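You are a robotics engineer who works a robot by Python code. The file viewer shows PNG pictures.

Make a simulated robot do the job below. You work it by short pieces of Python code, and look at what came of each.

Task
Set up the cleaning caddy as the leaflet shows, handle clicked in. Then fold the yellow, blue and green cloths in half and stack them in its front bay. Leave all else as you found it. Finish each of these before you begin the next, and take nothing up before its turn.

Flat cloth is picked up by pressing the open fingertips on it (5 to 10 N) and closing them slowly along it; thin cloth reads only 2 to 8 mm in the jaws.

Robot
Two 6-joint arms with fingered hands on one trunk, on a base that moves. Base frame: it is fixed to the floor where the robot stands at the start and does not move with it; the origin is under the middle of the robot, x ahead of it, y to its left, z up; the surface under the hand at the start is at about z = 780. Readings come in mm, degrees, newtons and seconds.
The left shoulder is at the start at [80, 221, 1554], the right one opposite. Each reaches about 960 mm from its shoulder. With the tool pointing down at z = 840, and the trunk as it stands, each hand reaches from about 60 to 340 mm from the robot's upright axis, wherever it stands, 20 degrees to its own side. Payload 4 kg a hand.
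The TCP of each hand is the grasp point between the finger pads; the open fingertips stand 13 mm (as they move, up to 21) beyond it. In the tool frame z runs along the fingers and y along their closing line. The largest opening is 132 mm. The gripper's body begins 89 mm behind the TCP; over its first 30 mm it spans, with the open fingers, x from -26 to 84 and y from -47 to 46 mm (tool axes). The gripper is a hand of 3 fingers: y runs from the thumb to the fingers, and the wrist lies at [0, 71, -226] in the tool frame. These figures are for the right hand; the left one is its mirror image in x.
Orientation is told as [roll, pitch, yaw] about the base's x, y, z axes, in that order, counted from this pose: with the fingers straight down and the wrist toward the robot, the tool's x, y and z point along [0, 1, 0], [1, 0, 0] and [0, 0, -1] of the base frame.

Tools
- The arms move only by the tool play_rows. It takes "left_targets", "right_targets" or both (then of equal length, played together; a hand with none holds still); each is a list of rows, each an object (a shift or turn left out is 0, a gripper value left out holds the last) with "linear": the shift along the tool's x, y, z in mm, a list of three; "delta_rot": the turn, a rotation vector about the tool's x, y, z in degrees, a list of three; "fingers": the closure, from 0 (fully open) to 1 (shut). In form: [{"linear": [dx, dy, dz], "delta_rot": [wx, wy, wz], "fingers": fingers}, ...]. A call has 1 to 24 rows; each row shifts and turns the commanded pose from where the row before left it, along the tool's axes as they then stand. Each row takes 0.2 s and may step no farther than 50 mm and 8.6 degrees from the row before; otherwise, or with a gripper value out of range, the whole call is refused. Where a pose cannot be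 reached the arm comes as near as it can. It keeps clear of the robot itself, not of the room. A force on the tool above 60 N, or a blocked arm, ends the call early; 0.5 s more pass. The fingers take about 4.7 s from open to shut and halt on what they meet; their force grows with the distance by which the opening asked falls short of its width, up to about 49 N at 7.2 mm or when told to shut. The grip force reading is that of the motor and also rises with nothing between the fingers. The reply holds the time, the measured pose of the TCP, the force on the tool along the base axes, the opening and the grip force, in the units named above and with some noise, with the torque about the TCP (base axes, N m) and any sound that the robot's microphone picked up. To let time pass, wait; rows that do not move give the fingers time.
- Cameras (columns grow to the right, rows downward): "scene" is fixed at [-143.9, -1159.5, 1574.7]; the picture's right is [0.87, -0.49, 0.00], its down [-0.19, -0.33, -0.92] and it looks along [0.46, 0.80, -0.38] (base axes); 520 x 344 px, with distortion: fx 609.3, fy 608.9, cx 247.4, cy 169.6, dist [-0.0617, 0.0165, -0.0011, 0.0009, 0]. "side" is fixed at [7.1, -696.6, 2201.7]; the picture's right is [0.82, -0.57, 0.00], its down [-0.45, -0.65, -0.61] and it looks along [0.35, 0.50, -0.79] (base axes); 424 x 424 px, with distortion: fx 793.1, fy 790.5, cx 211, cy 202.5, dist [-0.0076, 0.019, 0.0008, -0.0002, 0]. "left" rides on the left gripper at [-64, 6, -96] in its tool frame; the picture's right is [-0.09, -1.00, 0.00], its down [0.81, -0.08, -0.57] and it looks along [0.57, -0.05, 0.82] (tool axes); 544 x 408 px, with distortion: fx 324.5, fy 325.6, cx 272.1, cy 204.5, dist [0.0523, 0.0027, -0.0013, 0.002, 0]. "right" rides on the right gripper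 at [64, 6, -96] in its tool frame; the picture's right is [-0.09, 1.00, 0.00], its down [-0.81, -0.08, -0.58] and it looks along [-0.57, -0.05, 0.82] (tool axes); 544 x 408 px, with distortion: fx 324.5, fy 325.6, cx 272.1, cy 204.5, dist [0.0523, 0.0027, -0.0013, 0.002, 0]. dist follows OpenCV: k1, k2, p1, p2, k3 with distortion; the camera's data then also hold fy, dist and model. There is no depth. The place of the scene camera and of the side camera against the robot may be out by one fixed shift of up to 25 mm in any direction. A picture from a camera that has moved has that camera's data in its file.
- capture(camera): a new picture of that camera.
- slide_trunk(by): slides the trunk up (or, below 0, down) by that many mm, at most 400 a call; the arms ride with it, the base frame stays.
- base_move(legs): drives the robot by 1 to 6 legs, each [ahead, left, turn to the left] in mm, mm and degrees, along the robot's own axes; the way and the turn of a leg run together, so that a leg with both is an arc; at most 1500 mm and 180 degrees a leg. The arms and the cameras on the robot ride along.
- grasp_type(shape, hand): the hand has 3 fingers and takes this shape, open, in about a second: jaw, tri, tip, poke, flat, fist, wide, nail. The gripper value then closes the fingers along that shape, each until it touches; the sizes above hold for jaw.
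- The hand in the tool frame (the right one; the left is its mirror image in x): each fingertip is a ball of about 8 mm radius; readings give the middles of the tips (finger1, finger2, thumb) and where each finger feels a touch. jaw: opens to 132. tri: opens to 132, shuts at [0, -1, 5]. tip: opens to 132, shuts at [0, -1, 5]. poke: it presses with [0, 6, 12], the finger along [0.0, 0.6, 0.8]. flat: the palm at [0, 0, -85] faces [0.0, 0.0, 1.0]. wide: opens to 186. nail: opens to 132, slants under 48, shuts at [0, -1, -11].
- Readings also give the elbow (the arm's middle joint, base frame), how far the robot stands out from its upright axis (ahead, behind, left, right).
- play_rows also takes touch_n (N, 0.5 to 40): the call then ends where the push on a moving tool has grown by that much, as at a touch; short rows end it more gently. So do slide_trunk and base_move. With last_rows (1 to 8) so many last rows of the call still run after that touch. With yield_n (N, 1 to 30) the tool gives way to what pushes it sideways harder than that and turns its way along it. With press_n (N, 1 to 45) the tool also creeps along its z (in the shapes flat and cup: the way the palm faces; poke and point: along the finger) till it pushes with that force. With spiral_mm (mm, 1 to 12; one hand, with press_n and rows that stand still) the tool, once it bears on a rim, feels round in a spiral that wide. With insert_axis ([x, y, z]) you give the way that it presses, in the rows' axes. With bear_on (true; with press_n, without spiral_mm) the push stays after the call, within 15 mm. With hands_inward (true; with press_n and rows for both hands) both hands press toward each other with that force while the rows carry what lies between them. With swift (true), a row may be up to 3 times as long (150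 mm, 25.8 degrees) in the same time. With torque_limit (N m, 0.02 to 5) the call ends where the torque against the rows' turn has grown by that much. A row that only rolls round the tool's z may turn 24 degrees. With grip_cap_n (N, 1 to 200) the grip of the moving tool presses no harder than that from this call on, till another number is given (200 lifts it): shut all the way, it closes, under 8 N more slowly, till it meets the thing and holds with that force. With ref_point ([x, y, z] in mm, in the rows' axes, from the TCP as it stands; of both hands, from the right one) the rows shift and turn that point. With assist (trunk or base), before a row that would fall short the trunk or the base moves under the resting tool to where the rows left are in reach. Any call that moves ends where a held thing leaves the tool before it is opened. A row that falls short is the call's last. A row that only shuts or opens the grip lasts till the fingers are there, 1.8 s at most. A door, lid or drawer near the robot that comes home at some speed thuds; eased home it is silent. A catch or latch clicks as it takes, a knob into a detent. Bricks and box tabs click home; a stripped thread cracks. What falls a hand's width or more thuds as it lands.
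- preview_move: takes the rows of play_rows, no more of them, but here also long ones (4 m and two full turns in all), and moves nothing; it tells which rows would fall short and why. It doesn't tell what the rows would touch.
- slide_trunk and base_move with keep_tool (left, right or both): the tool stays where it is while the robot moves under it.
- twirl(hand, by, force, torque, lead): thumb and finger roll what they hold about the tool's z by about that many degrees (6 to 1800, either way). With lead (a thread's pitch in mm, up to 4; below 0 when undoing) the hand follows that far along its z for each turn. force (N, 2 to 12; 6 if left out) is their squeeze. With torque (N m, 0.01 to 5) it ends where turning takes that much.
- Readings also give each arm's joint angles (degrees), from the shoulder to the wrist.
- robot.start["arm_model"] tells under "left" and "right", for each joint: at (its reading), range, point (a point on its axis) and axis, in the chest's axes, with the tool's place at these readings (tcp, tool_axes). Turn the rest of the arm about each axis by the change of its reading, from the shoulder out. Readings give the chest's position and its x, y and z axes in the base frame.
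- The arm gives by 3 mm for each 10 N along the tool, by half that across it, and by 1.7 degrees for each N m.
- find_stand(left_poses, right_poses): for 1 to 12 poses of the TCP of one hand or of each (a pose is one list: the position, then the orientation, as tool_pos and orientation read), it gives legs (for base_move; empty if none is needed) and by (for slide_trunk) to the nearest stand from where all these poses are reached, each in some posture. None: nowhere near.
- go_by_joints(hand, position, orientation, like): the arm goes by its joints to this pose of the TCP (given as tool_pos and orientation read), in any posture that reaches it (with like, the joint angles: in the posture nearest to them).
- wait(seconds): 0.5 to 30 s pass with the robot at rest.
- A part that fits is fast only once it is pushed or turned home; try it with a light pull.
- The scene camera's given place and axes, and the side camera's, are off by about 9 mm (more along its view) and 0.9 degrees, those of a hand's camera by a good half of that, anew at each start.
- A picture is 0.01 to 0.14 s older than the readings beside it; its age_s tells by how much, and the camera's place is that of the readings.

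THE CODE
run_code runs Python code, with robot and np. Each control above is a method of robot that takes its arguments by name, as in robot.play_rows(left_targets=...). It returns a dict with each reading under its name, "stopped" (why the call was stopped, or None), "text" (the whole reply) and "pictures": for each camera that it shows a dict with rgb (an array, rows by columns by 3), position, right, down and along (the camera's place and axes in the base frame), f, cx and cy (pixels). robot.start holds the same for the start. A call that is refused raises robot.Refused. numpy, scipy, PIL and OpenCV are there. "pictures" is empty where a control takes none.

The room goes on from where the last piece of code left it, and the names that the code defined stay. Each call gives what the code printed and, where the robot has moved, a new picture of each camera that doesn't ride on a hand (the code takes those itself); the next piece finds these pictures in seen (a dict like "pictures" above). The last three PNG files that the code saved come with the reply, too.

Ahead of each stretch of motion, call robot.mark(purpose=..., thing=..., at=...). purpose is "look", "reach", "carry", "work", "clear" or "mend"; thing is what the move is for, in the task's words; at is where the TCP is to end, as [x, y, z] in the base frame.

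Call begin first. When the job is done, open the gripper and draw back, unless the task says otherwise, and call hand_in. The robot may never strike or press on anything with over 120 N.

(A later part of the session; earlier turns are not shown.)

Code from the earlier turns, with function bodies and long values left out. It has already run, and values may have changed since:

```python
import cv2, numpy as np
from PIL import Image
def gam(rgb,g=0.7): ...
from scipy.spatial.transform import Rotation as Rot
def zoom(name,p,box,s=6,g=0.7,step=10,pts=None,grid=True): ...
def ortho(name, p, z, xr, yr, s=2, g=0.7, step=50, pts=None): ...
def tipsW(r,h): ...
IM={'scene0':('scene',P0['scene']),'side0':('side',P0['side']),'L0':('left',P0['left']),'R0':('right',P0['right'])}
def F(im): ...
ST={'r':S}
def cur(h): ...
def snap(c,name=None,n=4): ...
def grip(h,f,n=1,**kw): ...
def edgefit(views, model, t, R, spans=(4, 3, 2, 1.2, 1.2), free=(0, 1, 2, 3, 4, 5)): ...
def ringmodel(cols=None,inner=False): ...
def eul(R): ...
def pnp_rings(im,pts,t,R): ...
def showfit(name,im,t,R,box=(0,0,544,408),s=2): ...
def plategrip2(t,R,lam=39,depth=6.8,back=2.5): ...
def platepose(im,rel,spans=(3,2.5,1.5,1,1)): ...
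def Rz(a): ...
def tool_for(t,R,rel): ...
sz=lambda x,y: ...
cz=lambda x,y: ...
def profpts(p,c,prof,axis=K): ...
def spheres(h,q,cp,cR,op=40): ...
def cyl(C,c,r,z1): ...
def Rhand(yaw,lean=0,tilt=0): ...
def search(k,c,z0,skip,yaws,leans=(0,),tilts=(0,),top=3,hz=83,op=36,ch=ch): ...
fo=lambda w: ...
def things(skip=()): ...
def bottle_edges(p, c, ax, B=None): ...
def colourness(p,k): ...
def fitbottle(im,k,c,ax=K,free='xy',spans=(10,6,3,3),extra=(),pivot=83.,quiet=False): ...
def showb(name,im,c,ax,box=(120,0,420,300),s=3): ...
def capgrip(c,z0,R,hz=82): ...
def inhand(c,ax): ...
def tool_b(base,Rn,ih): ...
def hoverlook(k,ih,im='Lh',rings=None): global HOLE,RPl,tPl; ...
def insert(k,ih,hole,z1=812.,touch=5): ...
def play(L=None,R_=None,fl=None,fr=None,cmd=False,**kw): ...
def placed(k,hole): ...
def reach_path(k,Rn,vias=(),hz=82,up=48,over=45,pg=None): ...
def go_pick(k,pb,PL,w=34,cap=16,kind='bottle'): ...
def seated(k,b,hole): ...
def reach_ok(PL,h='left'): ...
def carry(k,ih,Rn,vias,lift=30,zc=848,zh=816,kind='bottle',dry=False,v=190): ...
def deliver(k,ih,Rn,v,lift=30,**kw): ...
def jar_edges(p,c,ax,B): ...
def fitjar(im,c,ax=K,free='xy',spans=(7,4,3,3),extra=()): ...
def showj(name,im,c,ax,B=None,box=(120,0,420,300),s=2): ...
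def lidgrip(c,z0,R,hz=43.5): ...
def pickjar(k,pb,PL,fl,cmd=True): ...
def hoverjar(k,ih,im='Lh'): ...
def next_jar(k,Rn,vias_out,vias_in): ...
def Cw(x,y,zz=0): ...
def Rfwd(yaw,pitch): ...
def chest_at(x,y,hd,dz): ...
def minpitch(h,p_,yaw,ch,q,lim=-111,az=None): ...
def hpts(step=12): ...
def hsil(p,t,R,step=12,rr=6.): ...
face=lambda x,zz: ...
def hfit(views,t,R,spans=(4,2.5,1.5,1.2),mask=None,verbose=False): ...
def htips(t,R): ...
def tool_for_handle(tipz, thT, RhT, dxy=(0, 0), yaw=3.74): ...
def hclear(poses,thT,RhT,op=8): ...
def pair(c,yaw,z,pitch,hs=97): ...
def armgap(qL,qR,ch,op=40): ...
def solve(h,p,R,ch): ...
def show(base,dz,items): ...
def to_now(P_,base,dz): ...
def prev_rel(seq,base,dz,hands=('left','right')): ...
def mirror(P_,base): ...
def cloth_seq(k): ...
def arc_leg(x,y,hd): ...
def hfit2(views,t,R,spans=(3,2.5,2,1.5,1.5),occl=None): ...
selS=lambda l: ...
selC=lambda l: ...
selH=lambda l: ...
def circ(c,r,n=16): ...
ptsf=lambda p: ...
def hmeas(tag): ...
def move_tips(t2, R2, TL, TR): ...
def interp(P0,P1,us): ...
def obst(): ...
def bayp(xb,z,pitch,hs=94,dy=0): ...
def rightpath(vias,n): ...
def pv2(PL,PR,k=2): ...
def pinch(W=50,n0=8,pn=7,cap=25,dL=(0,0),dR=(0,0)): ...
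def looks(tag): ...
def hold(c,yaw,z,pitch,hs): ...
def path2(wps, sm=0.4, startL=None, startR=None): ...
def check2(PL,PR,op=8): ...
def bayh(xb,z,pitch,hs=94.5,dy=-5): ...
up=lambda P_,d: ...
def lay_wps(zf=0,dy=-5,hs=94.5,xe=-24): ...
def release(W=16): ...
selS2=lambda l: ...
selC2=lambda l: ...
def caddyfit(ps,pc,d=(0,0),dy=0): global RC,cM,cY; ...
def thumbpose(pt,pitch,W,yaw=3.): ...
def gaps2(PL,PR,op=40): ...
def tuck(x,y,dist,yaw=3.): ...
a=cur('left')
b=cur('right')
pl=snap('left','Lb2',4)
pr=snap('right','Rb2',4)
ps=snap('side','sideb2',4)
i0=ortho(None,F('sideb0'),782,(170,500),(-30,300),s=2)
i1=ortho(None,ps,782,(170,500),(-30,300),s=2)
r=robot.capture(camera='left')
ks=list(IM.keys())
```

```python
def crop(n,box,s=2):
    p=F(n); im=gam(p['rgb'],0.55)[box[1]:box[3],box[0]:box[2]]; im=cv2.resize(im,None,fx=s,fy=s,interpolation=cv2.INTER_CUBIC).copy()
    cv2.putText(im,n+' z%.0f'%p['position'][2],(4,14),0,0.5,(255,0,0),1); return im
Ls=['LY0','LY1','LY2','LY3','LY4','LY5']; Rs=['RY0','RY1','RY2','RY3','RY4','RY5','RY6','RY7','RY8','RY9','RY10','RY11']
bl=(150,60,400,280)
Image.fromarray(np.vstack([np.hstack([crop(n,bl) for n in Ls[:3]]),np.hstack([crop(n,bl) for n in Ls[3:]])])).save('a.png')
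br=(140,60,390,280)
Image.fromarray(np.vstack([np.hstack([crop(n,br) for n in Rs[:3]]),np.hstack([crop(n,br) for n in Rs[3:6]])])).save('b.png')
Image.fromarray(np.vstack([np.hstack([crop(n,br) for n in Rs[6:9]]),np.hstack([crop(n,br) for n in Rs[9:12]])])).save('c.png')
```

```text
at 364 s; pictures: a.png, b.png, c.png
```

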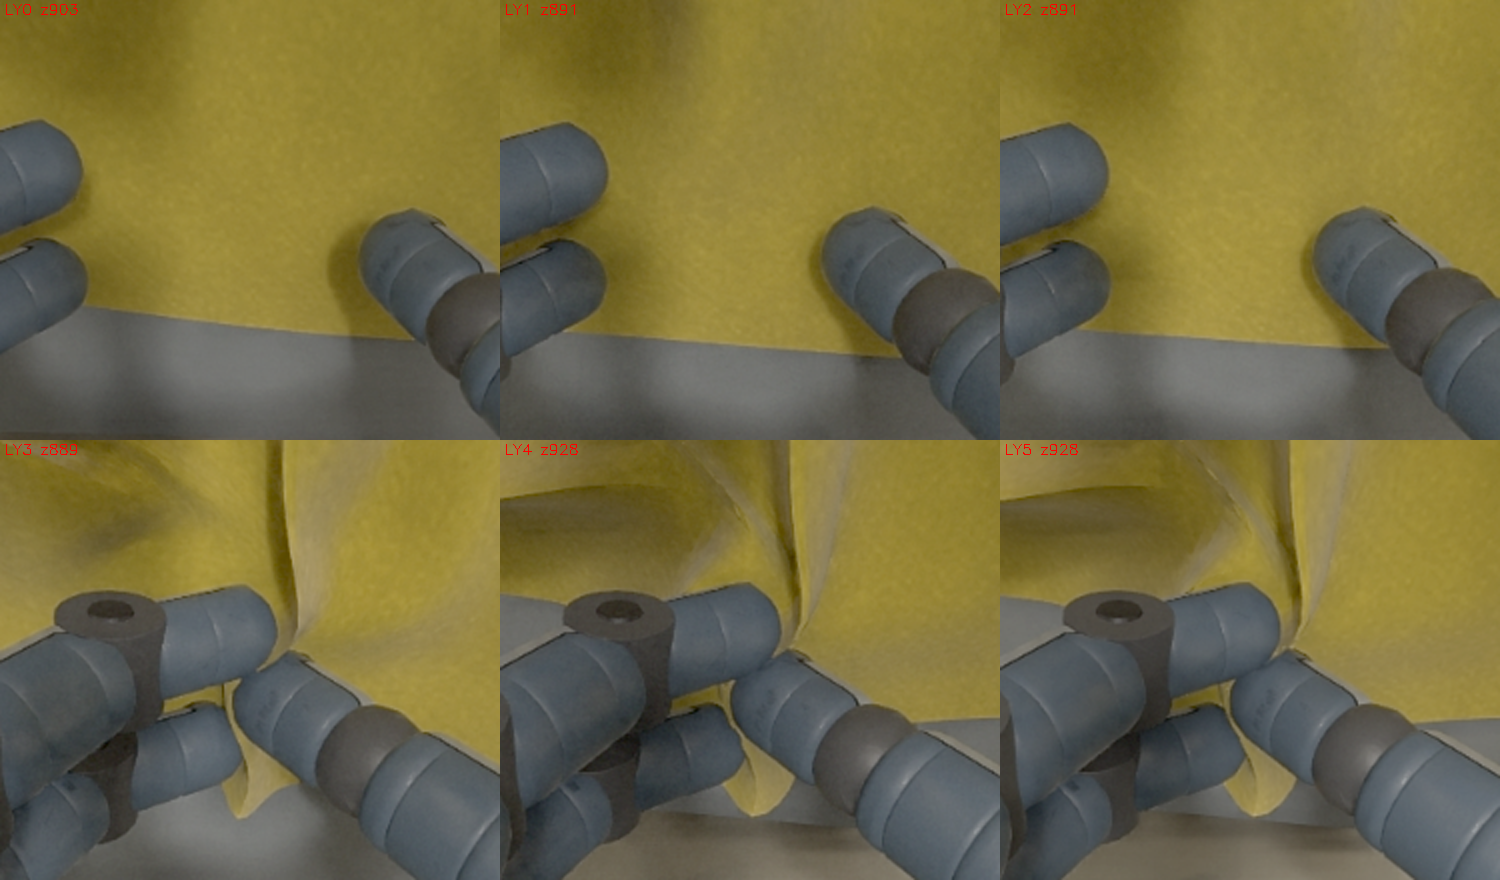

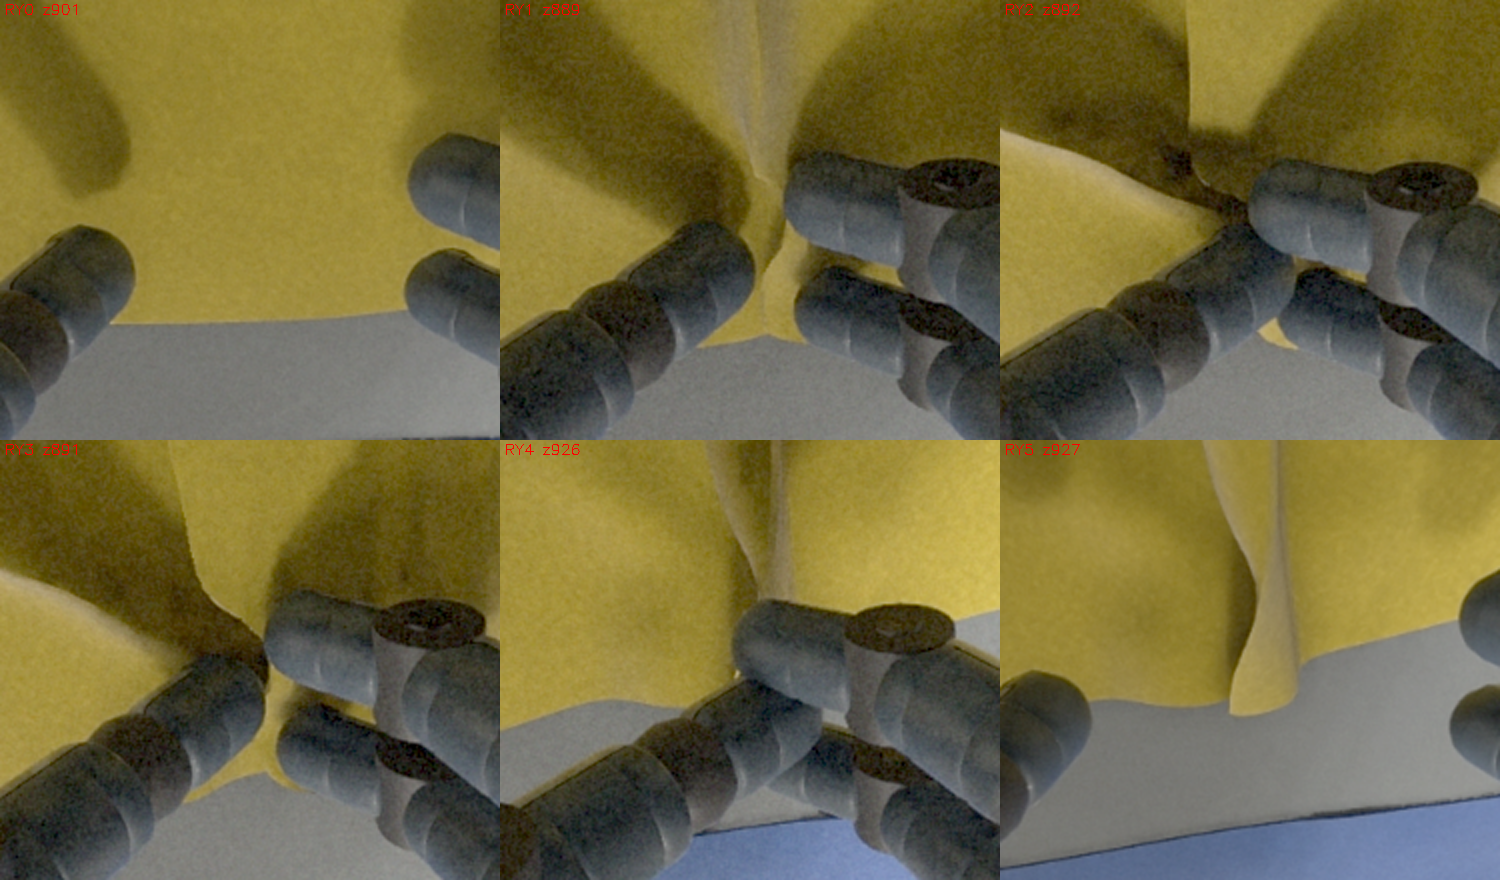

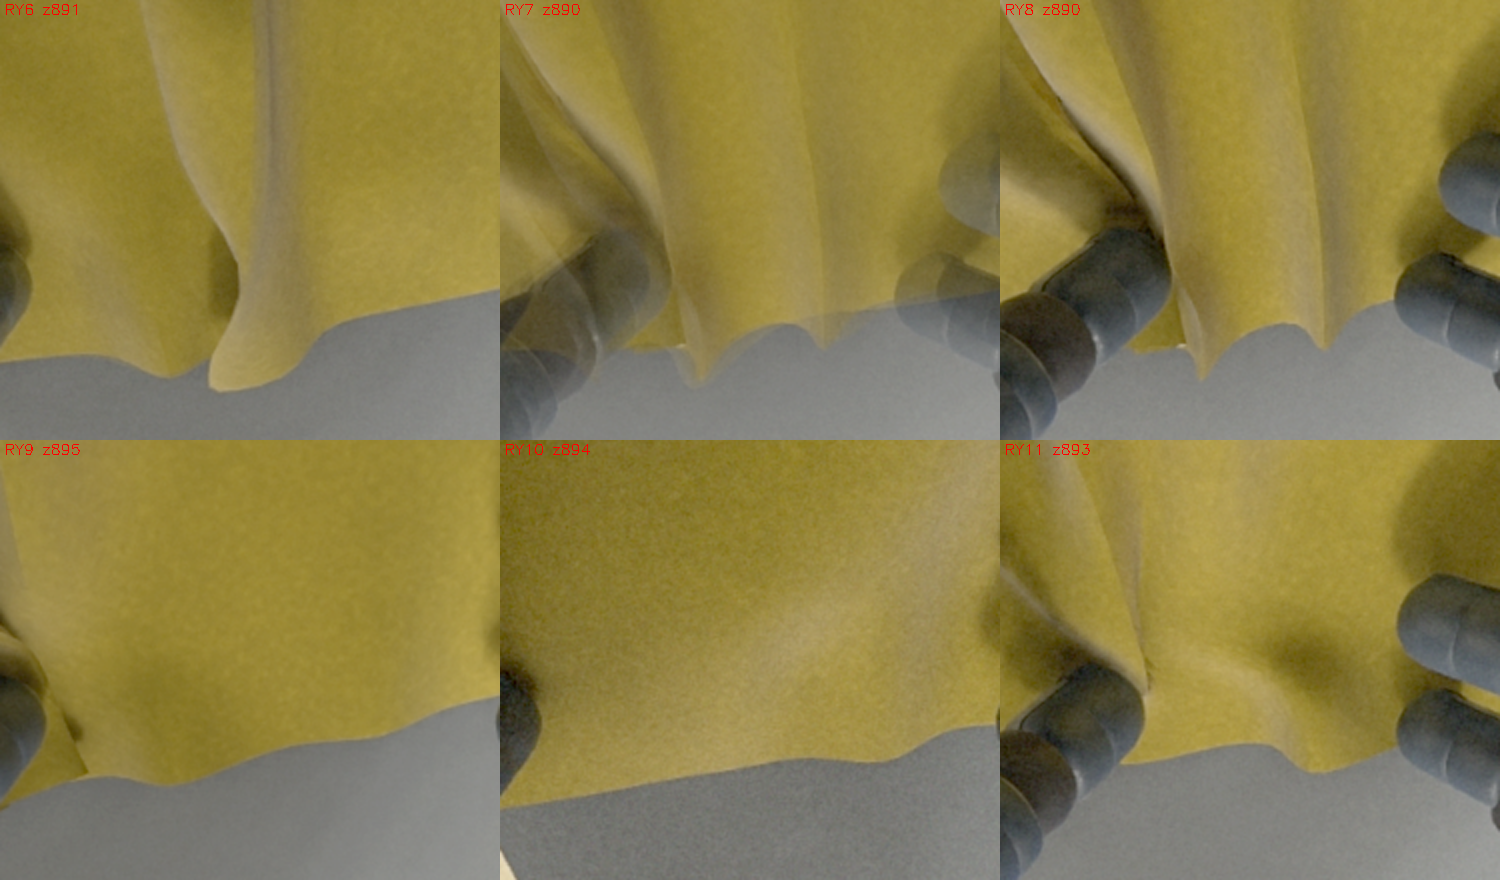

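```python
def crop2(n,box,s=4,g=0.6):
    p=F(n); im=gam(p['rgb'],g)[box[1]:box[3],box[0]:box[2]]; im=cv2.resize(im,None,fx=s,fy=s,interpolation=cv2.INTER_CUBIC).copy()
    cv2.putText(im,n,(4,14),0,0.5,(255,0,0),1); return im
bx=(60,130,250,260)
Image.fromarray(np.vstack([np.hstack([crop2(n,bx) for n in ['sceneY13','sceneY14']]),np.hstack([crop2(n,bx) for n in ['sceneY15','sceneY16']])])).save('a.png')
def full(n):
    p=F(n); im=gam(p['rgb'],0.6).copy(); cv2.putText(im,n+str(np.round(p['position'])),(4,14),0,0.5,(255,0,0),1); return im
Image.fromarray(np.vstack([np.hstack([full('LY13'),full('RY13')]),np.hstack([full('LY14'),full('RY14')]),np.hstack([full('LY15'),full('RY15')])])).save('b.png')
Image.fromarray(np.vstack([np.hstack([full('LY16'),full('RY16')]),np.hstack([full('LY18'),full('RY18')]),np.hstack([full('LY23'),full('RY23')])])).save('c.png')
```

```text
at 364 s; pictures: a.png, b.png, c.png
```

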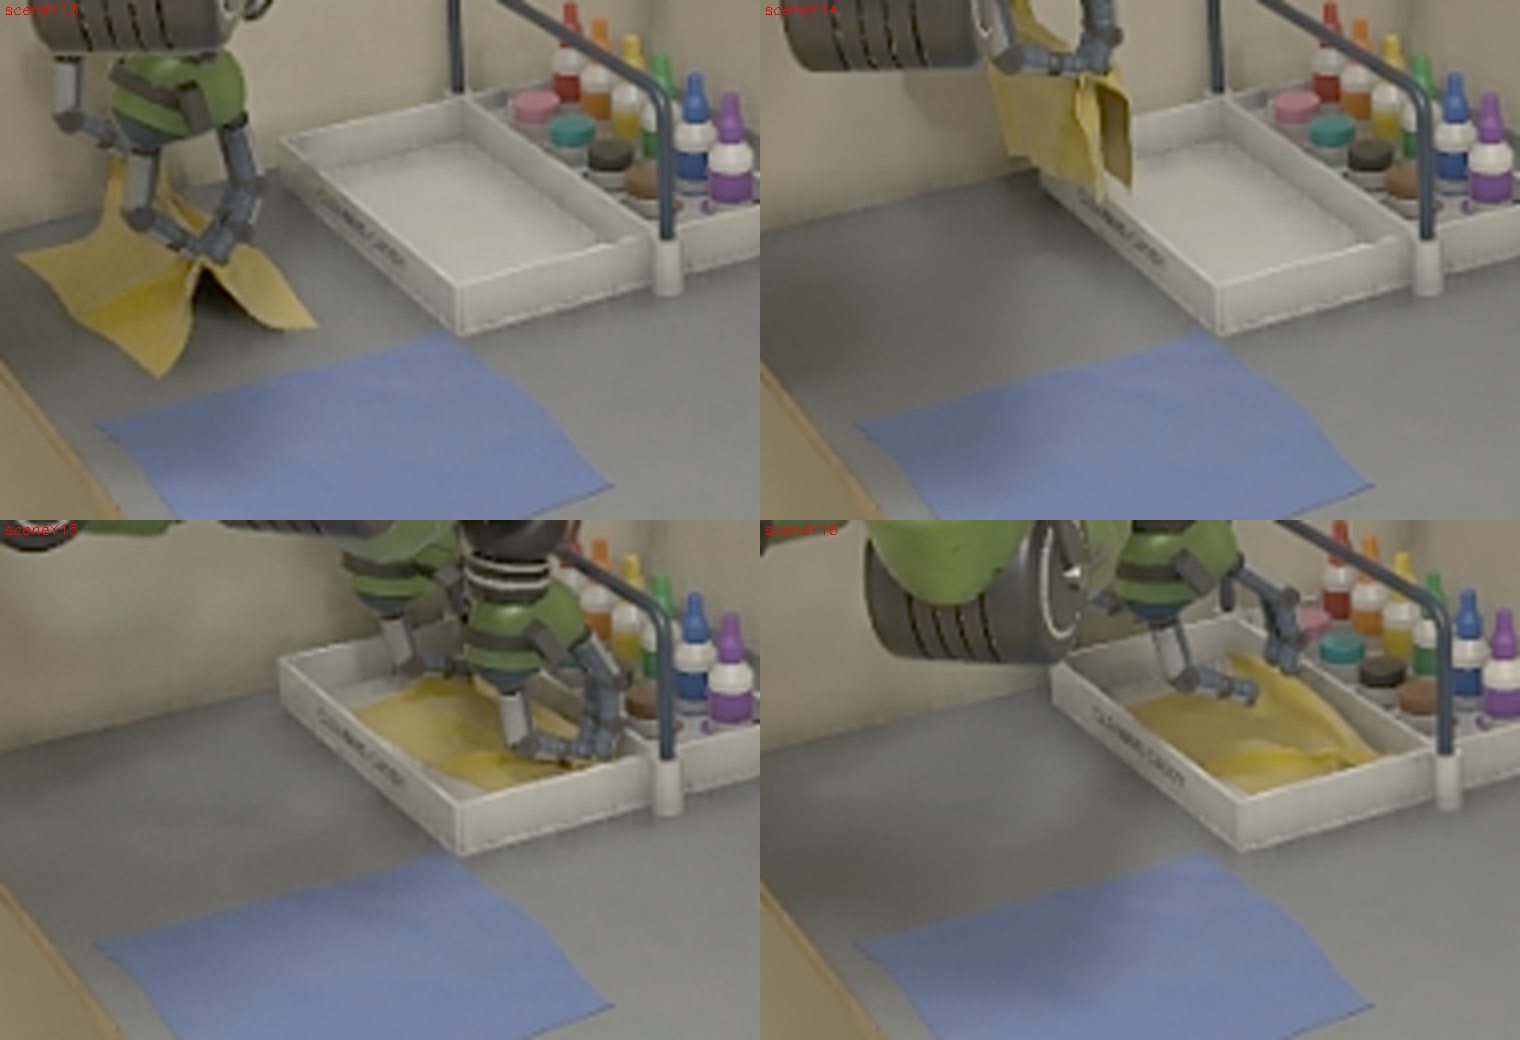

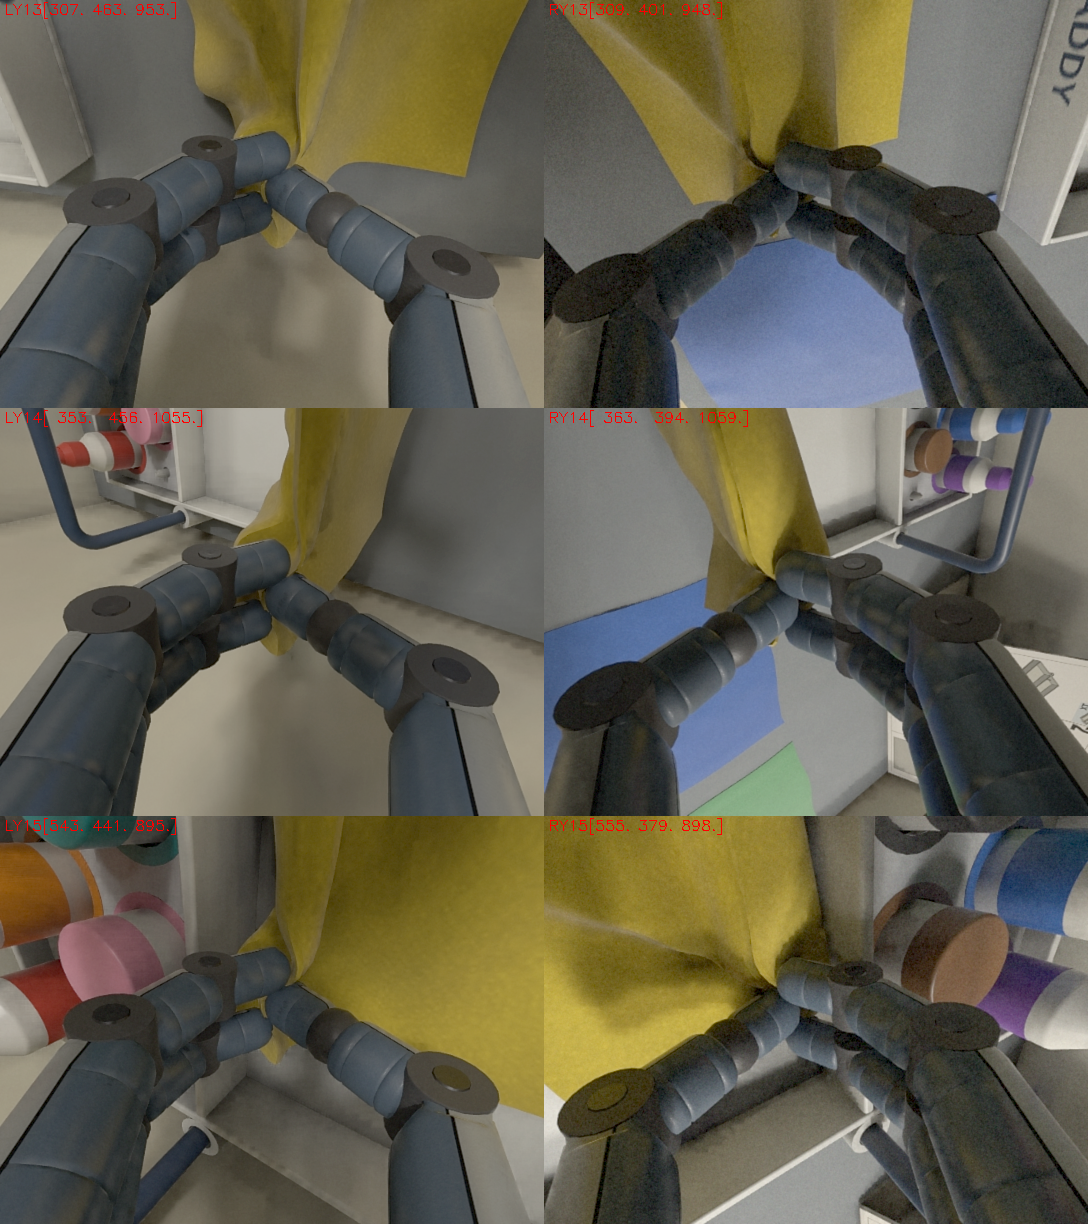

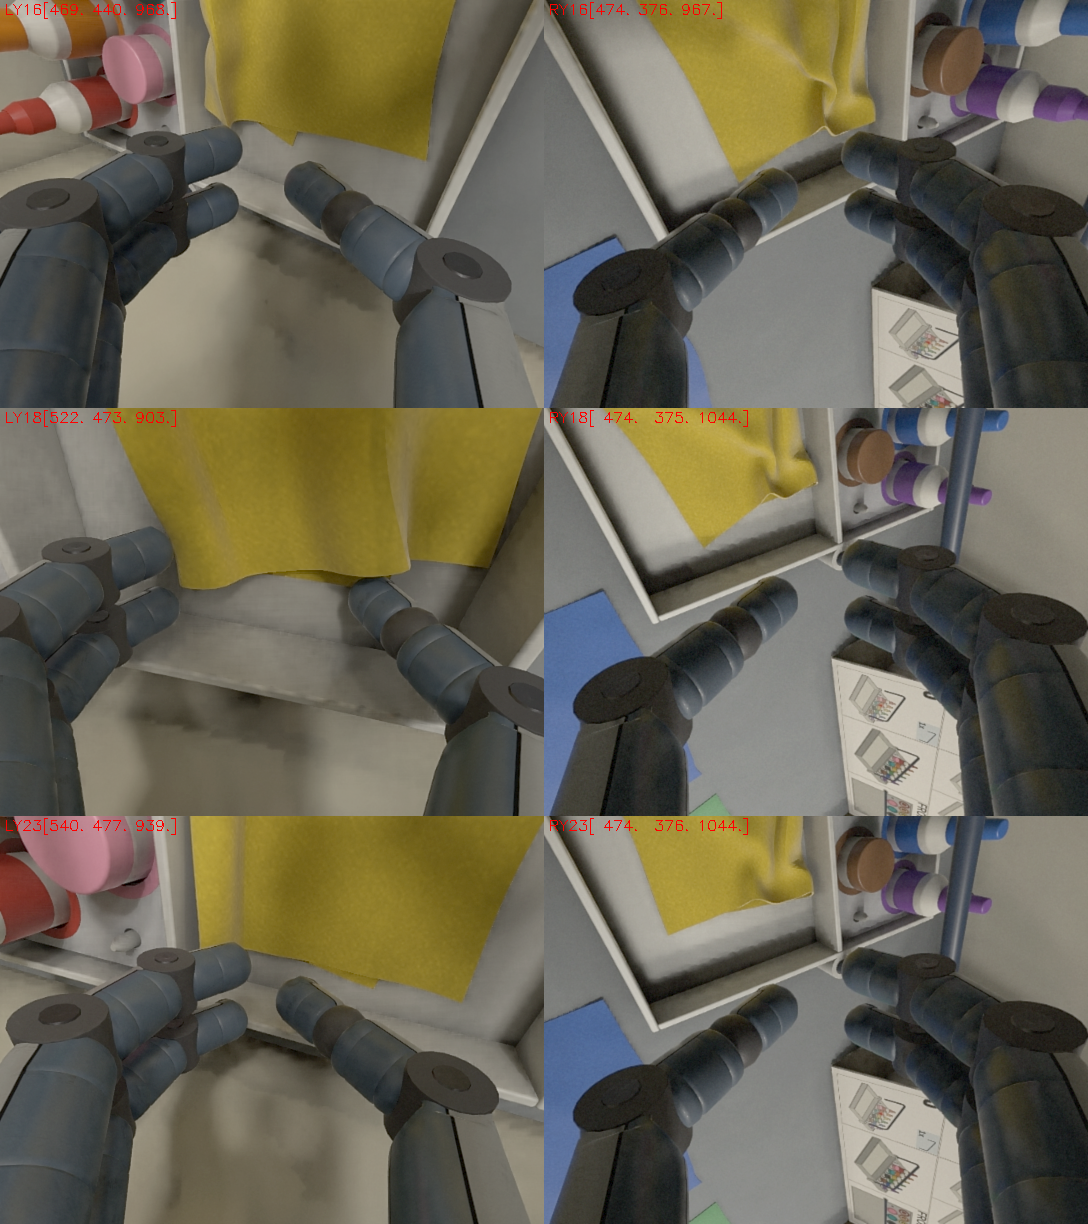

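```python
robot.mark(purpose='mend',thing='blue cloth',at=[311,227,795])
a=cur('left'); b=cur('right'); Rp=Rfwd(0.4,2.5)
A1=((a[0]+[0,0,8],Rp),(b[0]+[0,0,8],Rp))
A2=((np.array([310.5,227.5,804]),Rp),(np.array([314,39.5,804]),Rp))
PL,PR=path2([(A1,30),(A2,14)],sm=0.2); print(len(PL))
if pv2(PL,PR,k=1):
    n=len(PL); f=[1.0]+[fo(54)]*(n-1)
    r=play(L=PL,R_=PR,fl=f,fr=f)
    print(r['left_fingertips'],r['right_fingertips']); print(tipsW(r,'left').round(1),tipsW(r,'right').round(1))
    looks('b3')
```

```text
10
preview: ['every row is in reach']
t=366.6 stopped: None {}
  left [309.4, 227.7, 802.4] [0.2, -2.5, 0.5] F [0.6, -0.4, 0.3] T [0.06, 0.08, -0.02] w 54.0 g 0.0 q [-29.8, -14.4, 0.0, 91.4, 18.8, -109.6, 31.3]
  right [313.7, 39.1, 803.9] [-0.2, -2.6, 0.4] F [0.7, 0.5, -0.2] T [-0.07, 0.14, 0.02] w 54.4 g 0.1 q [-27.1, -14.9, 0.0, 92.1, 16.9, -110.7, 28.1]
  extra {"left joints allow a turn about the tool's z of": [210.0, -130.0], "right joints allow a turn about the tool's z of": [130.0, -200.0]}
[[-12.2, 35.4, 4.9], [11.8, 35.6, 4.6], [0.8, -36.6, 3.3]] [[12.5, 35.4, 5.1], [-11.9, 34.5, 5.1], [0.3, -36.2, 4.0]]
[[345.1 215.8 799. ]
 [345.1 239.8 799.4]
 [273.  228.2 797.5]] [[349.2  51.8 800.4]
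 [348.5  27.4 800.4]
 [277.7  39.1 798.3]]
at 367 s; pictures: scene, side, a.png, b.png, c.png
```

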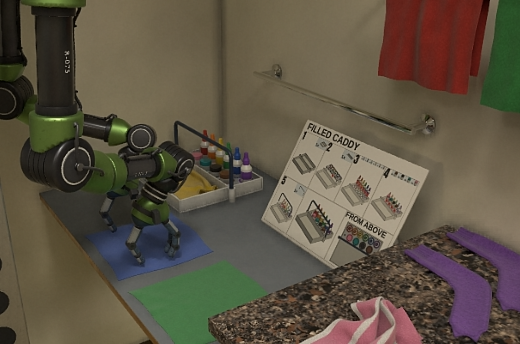

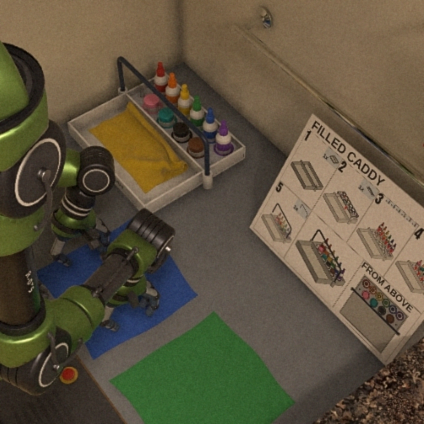

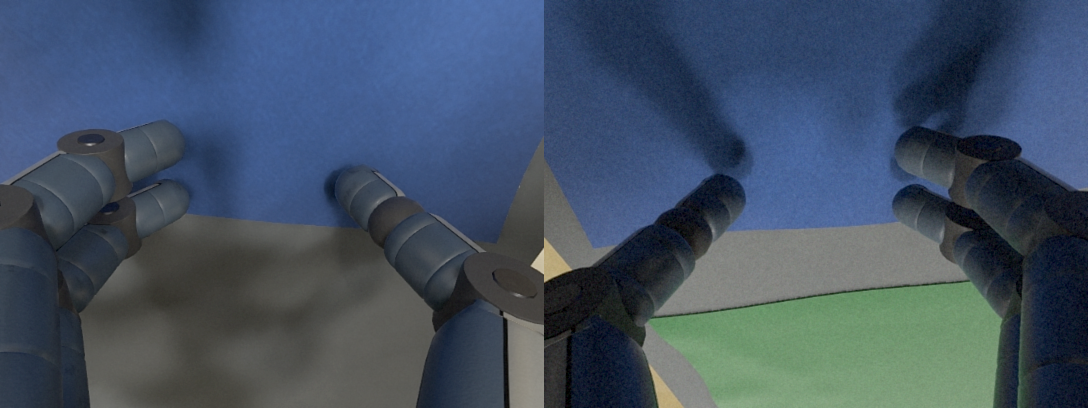

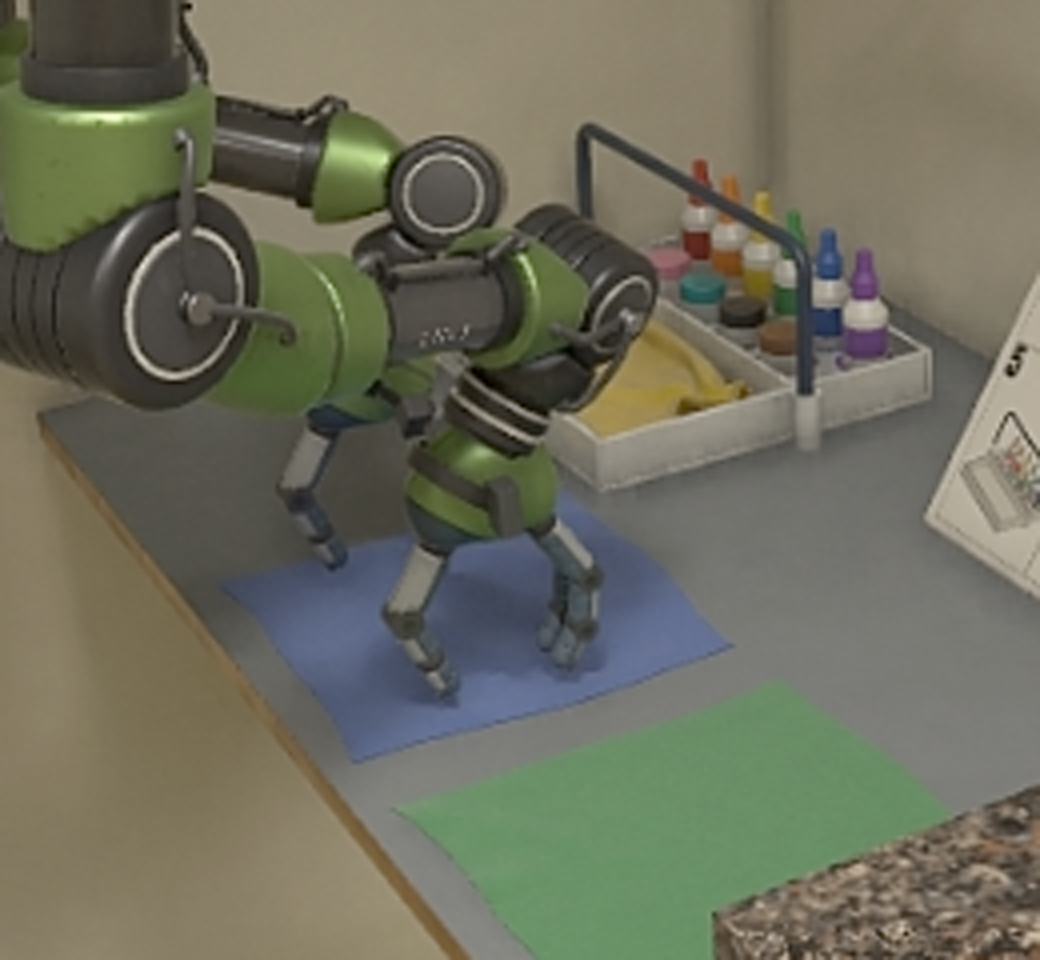

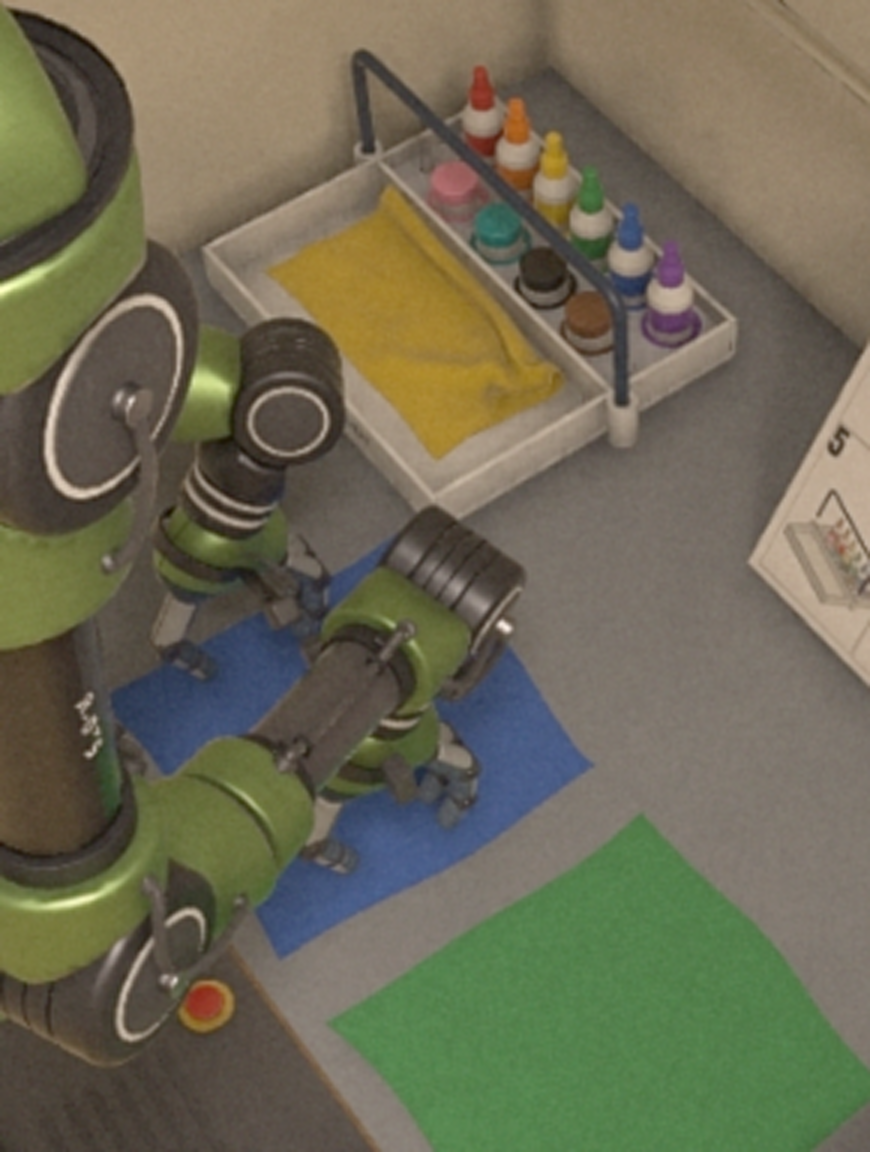

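```python
robot.mark(purpose='reach',thing='blue cloth',at=[310,227,795])
r0=ST['r']; Rp=Rfwd(0.4,0.9)
a=(np.array([310.5,227.5,798]),Rp); b=(np.array([314,39.5,798]),Rp)
r=play(L=[a]*7,R_=[b]*7,press_n=9,grip_cap_n=18)
for h in('left','right'):
    print(h,'dT',np.round(np.array(r[h+'_ft_torque'])-r0[h+'_ft_torque'],2),r[h+'_fingertips'],tipsW(r,h).round(1).tolist())
print([l for l in r['text'].split('\n') if 'touch' in l or 'feel' in l])
```

```text
t=368.4 stopped: None {}
  left [310.4, 228.3, 794.9] [-0.1, -0.6, 0.4] F [-1.5, 0.8, 10.0] T [0.06, 0.06, -0.01] w 54.8 g 0.0 q [-28.6, -12.8, 0.0, 88.2, 19.1, -110.1, 29.8]
  right [313.8, 39.9, 795.2] [0.0, -0.4, 0.6] F [0.6, -1.4, 9.9] T [-0.09, 0.52, 0.08] w 53.2 g 0.0 q [-26.2, -13.0, 0.0, 88.5, 17.3, -111.2, 26.8]
  extra {'left_mean force': [-0.84, 1.13, 8.64], 'right_mean force': [0.55, -1.52, 8.75], "left joints allow a turn about the tool's z of": [200.0, -130.0], "right joints allow a turn about the tool's z of": [130.0, -200.0]}
left dT [ 0. -0.  0.] [[-12.2, 35.4, 4.9], [11.8, 35.6, 4.6], [0.8, -36.6, 3.3]] [[345.9, 216.3, 790.4], [346.0, 240.3, 790.7], [273.8, 228.8, 791.2]]
right dT [-0.   0.4  0.1] [[12.5, 35.4, 5.1], [-11.9, 34.5, 5.1], [0.3, -36.2, 4.0]] [[349.1, 52.8, 790.3], [348.5, 28.4, 790.3], [277.6, 39.8, 790.9]]
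[]
at 368 s; pictures: scene, side
```

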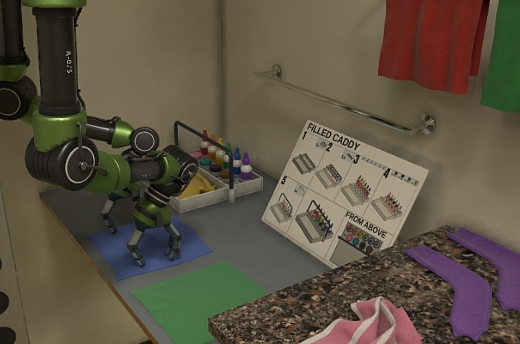

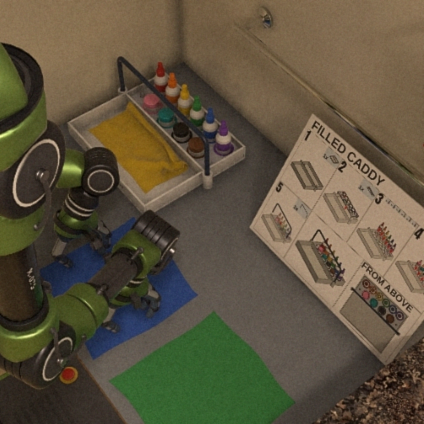

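```python
a=cur('left'); b=cur('right')
b2=(b[0],Rot.from_euler('y',0.9,degrees=True).as_matrix()@b[1])
r=play(L=[a]*3,R_=[b2]*3,press_n=9)
for h in('left','right'):
    print(h,'dT',np.round(np.array(r[h+'_ft_torque'])-r0[h+'_ft_torque'],2),r[h+'_fingertips'],tipsW(r,h).round(1).tolist())
```

```text
t=369.7 stopped: None {}
  left [310.6, 228.3, 795.3] [-0.1, -0.5, 0.4] F [-1.6, 1.1, 10.4] T [0.09, 0.11, -0.02] w 53.9 g 0.1 q [-28.5, -12.7, 0.0, 88.3, 19.1, -110.3, 29.8]
  right [314.4, 39.8, 794.8] [0.2, 0.1, 0.5] F [-0.2, -1.7, 8.1] T [-0.1, -0.03, -0.03] w 54.0 g 0.1 q [-25.8, -12.7, 0.0, 88.0, 17.5, -111.5, 26.5]
  extra {'left_mean force': [-1.47, 0.88, 10.16], 'right_mean force': [0.38, -1.72, 8.06], "left joints allow a turn about the tool's z of": [200.0, -130.0], "right joints allow a turn about the tool's z of": [130.0, -200.0]}
left dT [0. 0. 0.] [[-12.2, 35.4, 4.9], [11.8, 35.6, 4.6], [0.8, -36.6, 3.3]] [[346.1, 216.3, 790.7], [346.2, 240.3, 791.0], [274.0, 228.8, 791.7]]
right dT [-0.  -0.2 -0.1] [[12.1, 34.2, 5.0], [-11.9, 34.5, 5.1], [0.3, -36.2, 4.0]] [[348.5, 52.2, 789.8], [349.0, 28.2, 789.6], [278.2, 39.8, 790.9]]
at 370 s; pictures: scene, side
```

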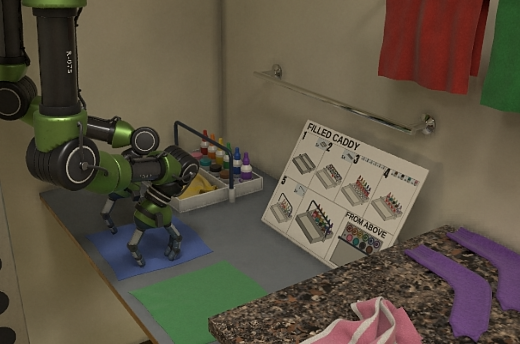

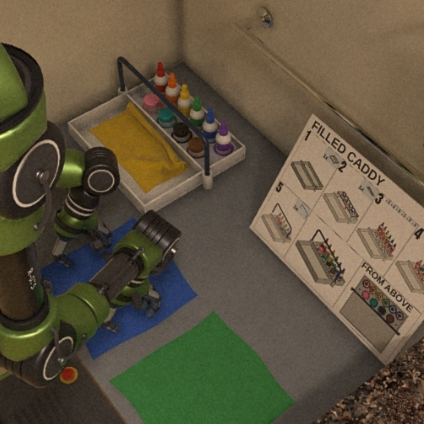

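```python
a=cur('left'); b=cur('right')
ty=lambda P,d:(P[0],Rot.from_euler('y',-d,degrees=True).as_matrix()@P[1])
dl=[0,0.15,0.3,0.45,0.6,0.75,0.8,0.8,0.8]; dr=[0.3,0.45,0.6,0.75,0.9,1.05,1.1,1.1,1.1]
f=[fo(54)]+[1.0]*8
r=play(L=[ty(a,d) for d in dl],R_=[ty(b,d) for d in dr],fl=f,fr=f,press_n=9,grip_cap_n=18)
print(r['left_fingertips'],r['right_fingertips'])
print(tipsW(r,'left').round(1),tipsW(r,'right').round(1))
looks('b4')
```

```text
t=372.1 stopped: None {}
  left [311.1, 228.2, 795.0] [-0.3, -1.2, 0.2] F [1.0, 0.9, 6.1] T [0.01, 0.13, -0.02] w 40.0 g 0.1 q [-28.7, -13.1, 0.0, 88.7, 18.9, -109.6, 29.5]
  right [314.3, 40.1, 795.1] [0.4, -0.6, 0.6] F [1.2, -1.0, 8.9] T [-0.04, 0.24, 0.04] w 37.9 g 0.1 q [-26.1, -13.2, 0.0, 88.7, 17.4, -111.0, 26.5]
  extra {'left_mean force': [0.32, 0.45, 7.74], 'right_mean force': [1.32, -0.97, 8.15], "left joints allow a turn about the tool's z of": [200.0, -130.0], "right joints allow a turn about the tool's z of": [130.0, -200.0]}
[[-11.8, 8.9, 5.7], [12.4, 31.2, 5.1], [-0.6, -36.8, 3.8]] [[11.4, 10.8, 4.7], [-12.1, 28.6, 4.7], [-0.8, -35.6, 3.8]]
[[320.2 216.4 789.5]
 [342.4 240.7 790.5]
 [274.4 227.5 790.4]] [[325.   51.6 790.6]
 [343.1  28.3 790.6]
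 [278.8  39.  790.9]]
at 372 s; pictures: scene, side, a.png, b.png, c.png
```

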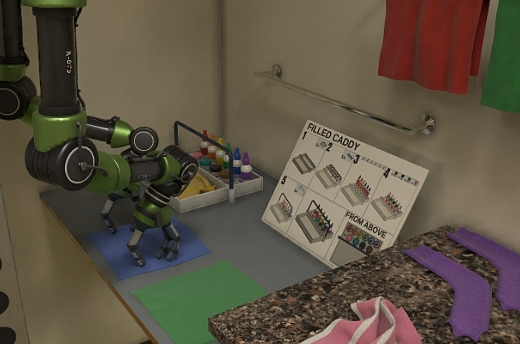

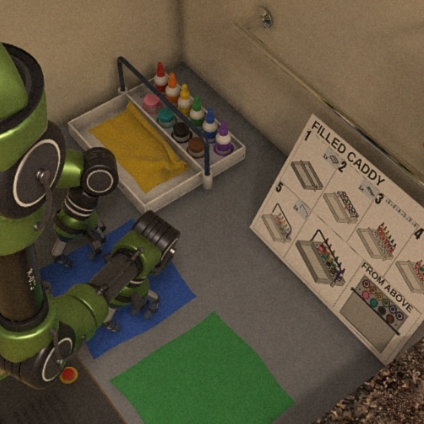

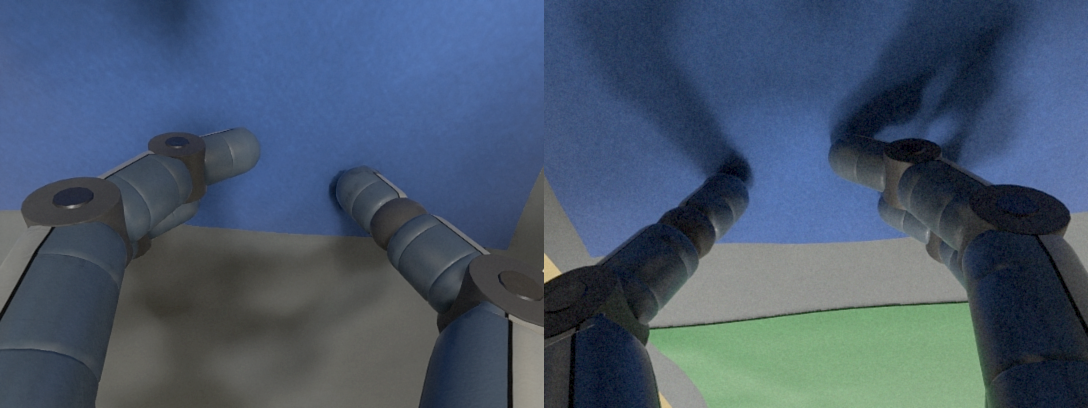

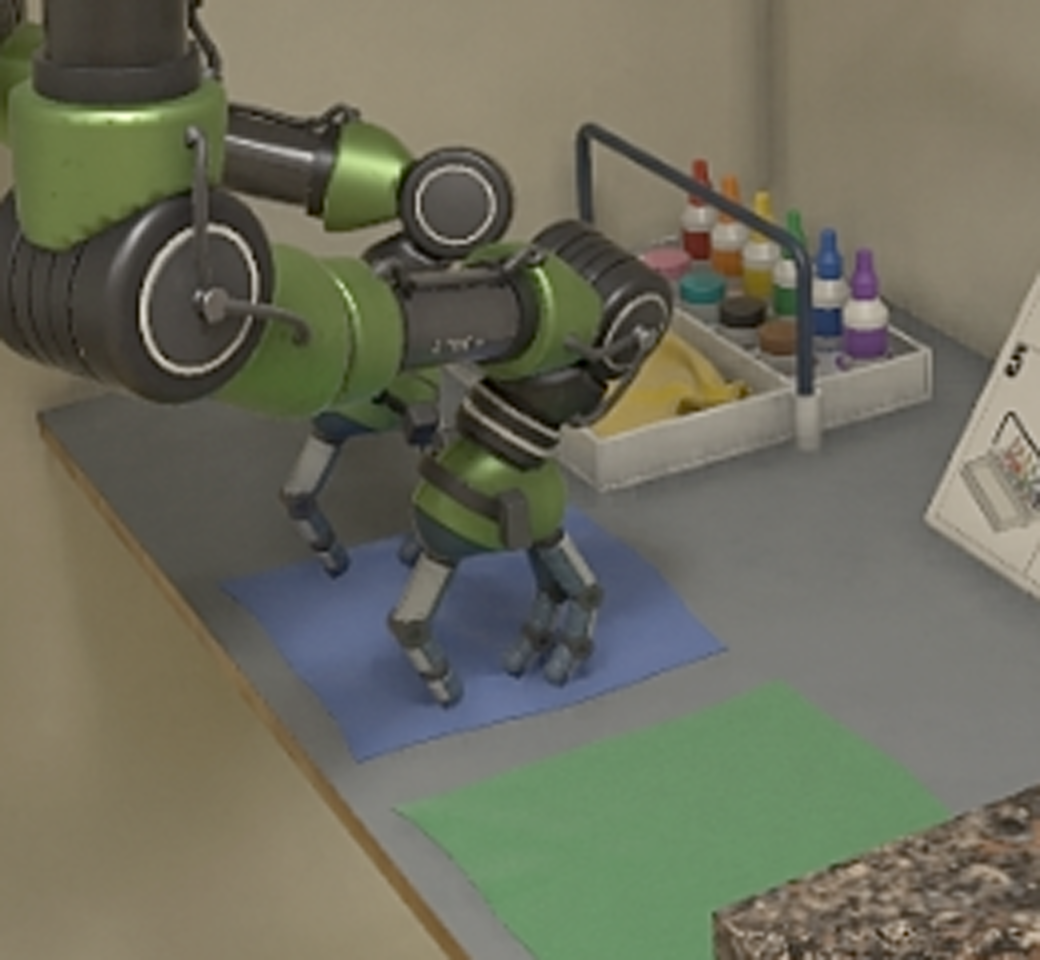

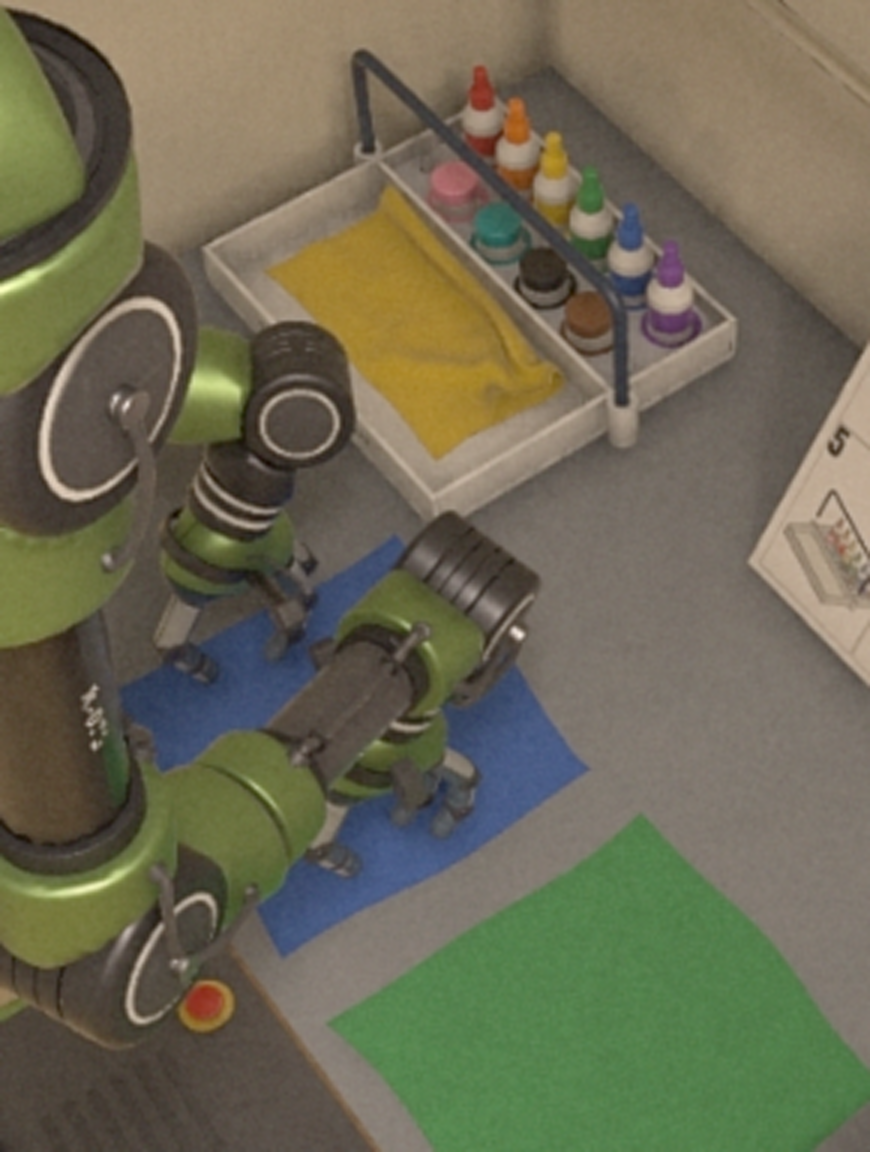

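```python
a=cur('left'); b=cur('right')
r=play(L=[a]*4,R_=[b]*4,fl=1.0,fr=1.0,press_n=7,grip_cap_n=18)
print(r['left_fingertips'],r['right_fingertips'])
print(tipsW(r,'left').round(1),tipsW(r,'right').round(1))
looks('b5')
```

```text
t=373.6 stopped: None {}
  left [311.3, 228.1, 794.8] [-0.3, -1.6, 0.2] F [0.3, 1.5, 11.5] T [0.12, 0.11, -0.06] w 6.1 g 0.2 q [-28.9, -13.2, 0.0, 88.7, 18.7, -109.2, 29.7]
  right [313.9, 40.6, 794.1] [0.1, -1.0, 0.6] F [-0.2, -0.3, 10.2] T [-0.05, 0.18, 0.01] w 6.5 g 0.0 q [-26.5, -13.3, 0.0, 88.5, 17.2, -110.4, 26.9]
  extra {'left_mean force': [-0.06, 0.35, 4.93], 'right_mean force': [0.56, -0.46, 4.93], "left joints allow a turn about the tool's z of": [200.0, -130.0], "right joints allow a turn about the tool's z of": [130.0, -200.0]}
[[-11.5, -1.9, 5.6], [11.7, 11.9, 5.4], [-0.3, -14.7, 2.8]] [[12.1, -3.6, 3.8], [-12.6, 10.9, 3.5], [0.2, -13.1, 2.7]]
[[309.6 216.6 789.2]
 [323.3 239.8 789.7]
 [296.7 227.7 791.6]] [[310.2  52.7 790.3]
 [325.   28.1 790.8]
 [300.8  40.7 791.2]]
at 374 s; pictures: scene, side, a.png, b.png, c.png
```

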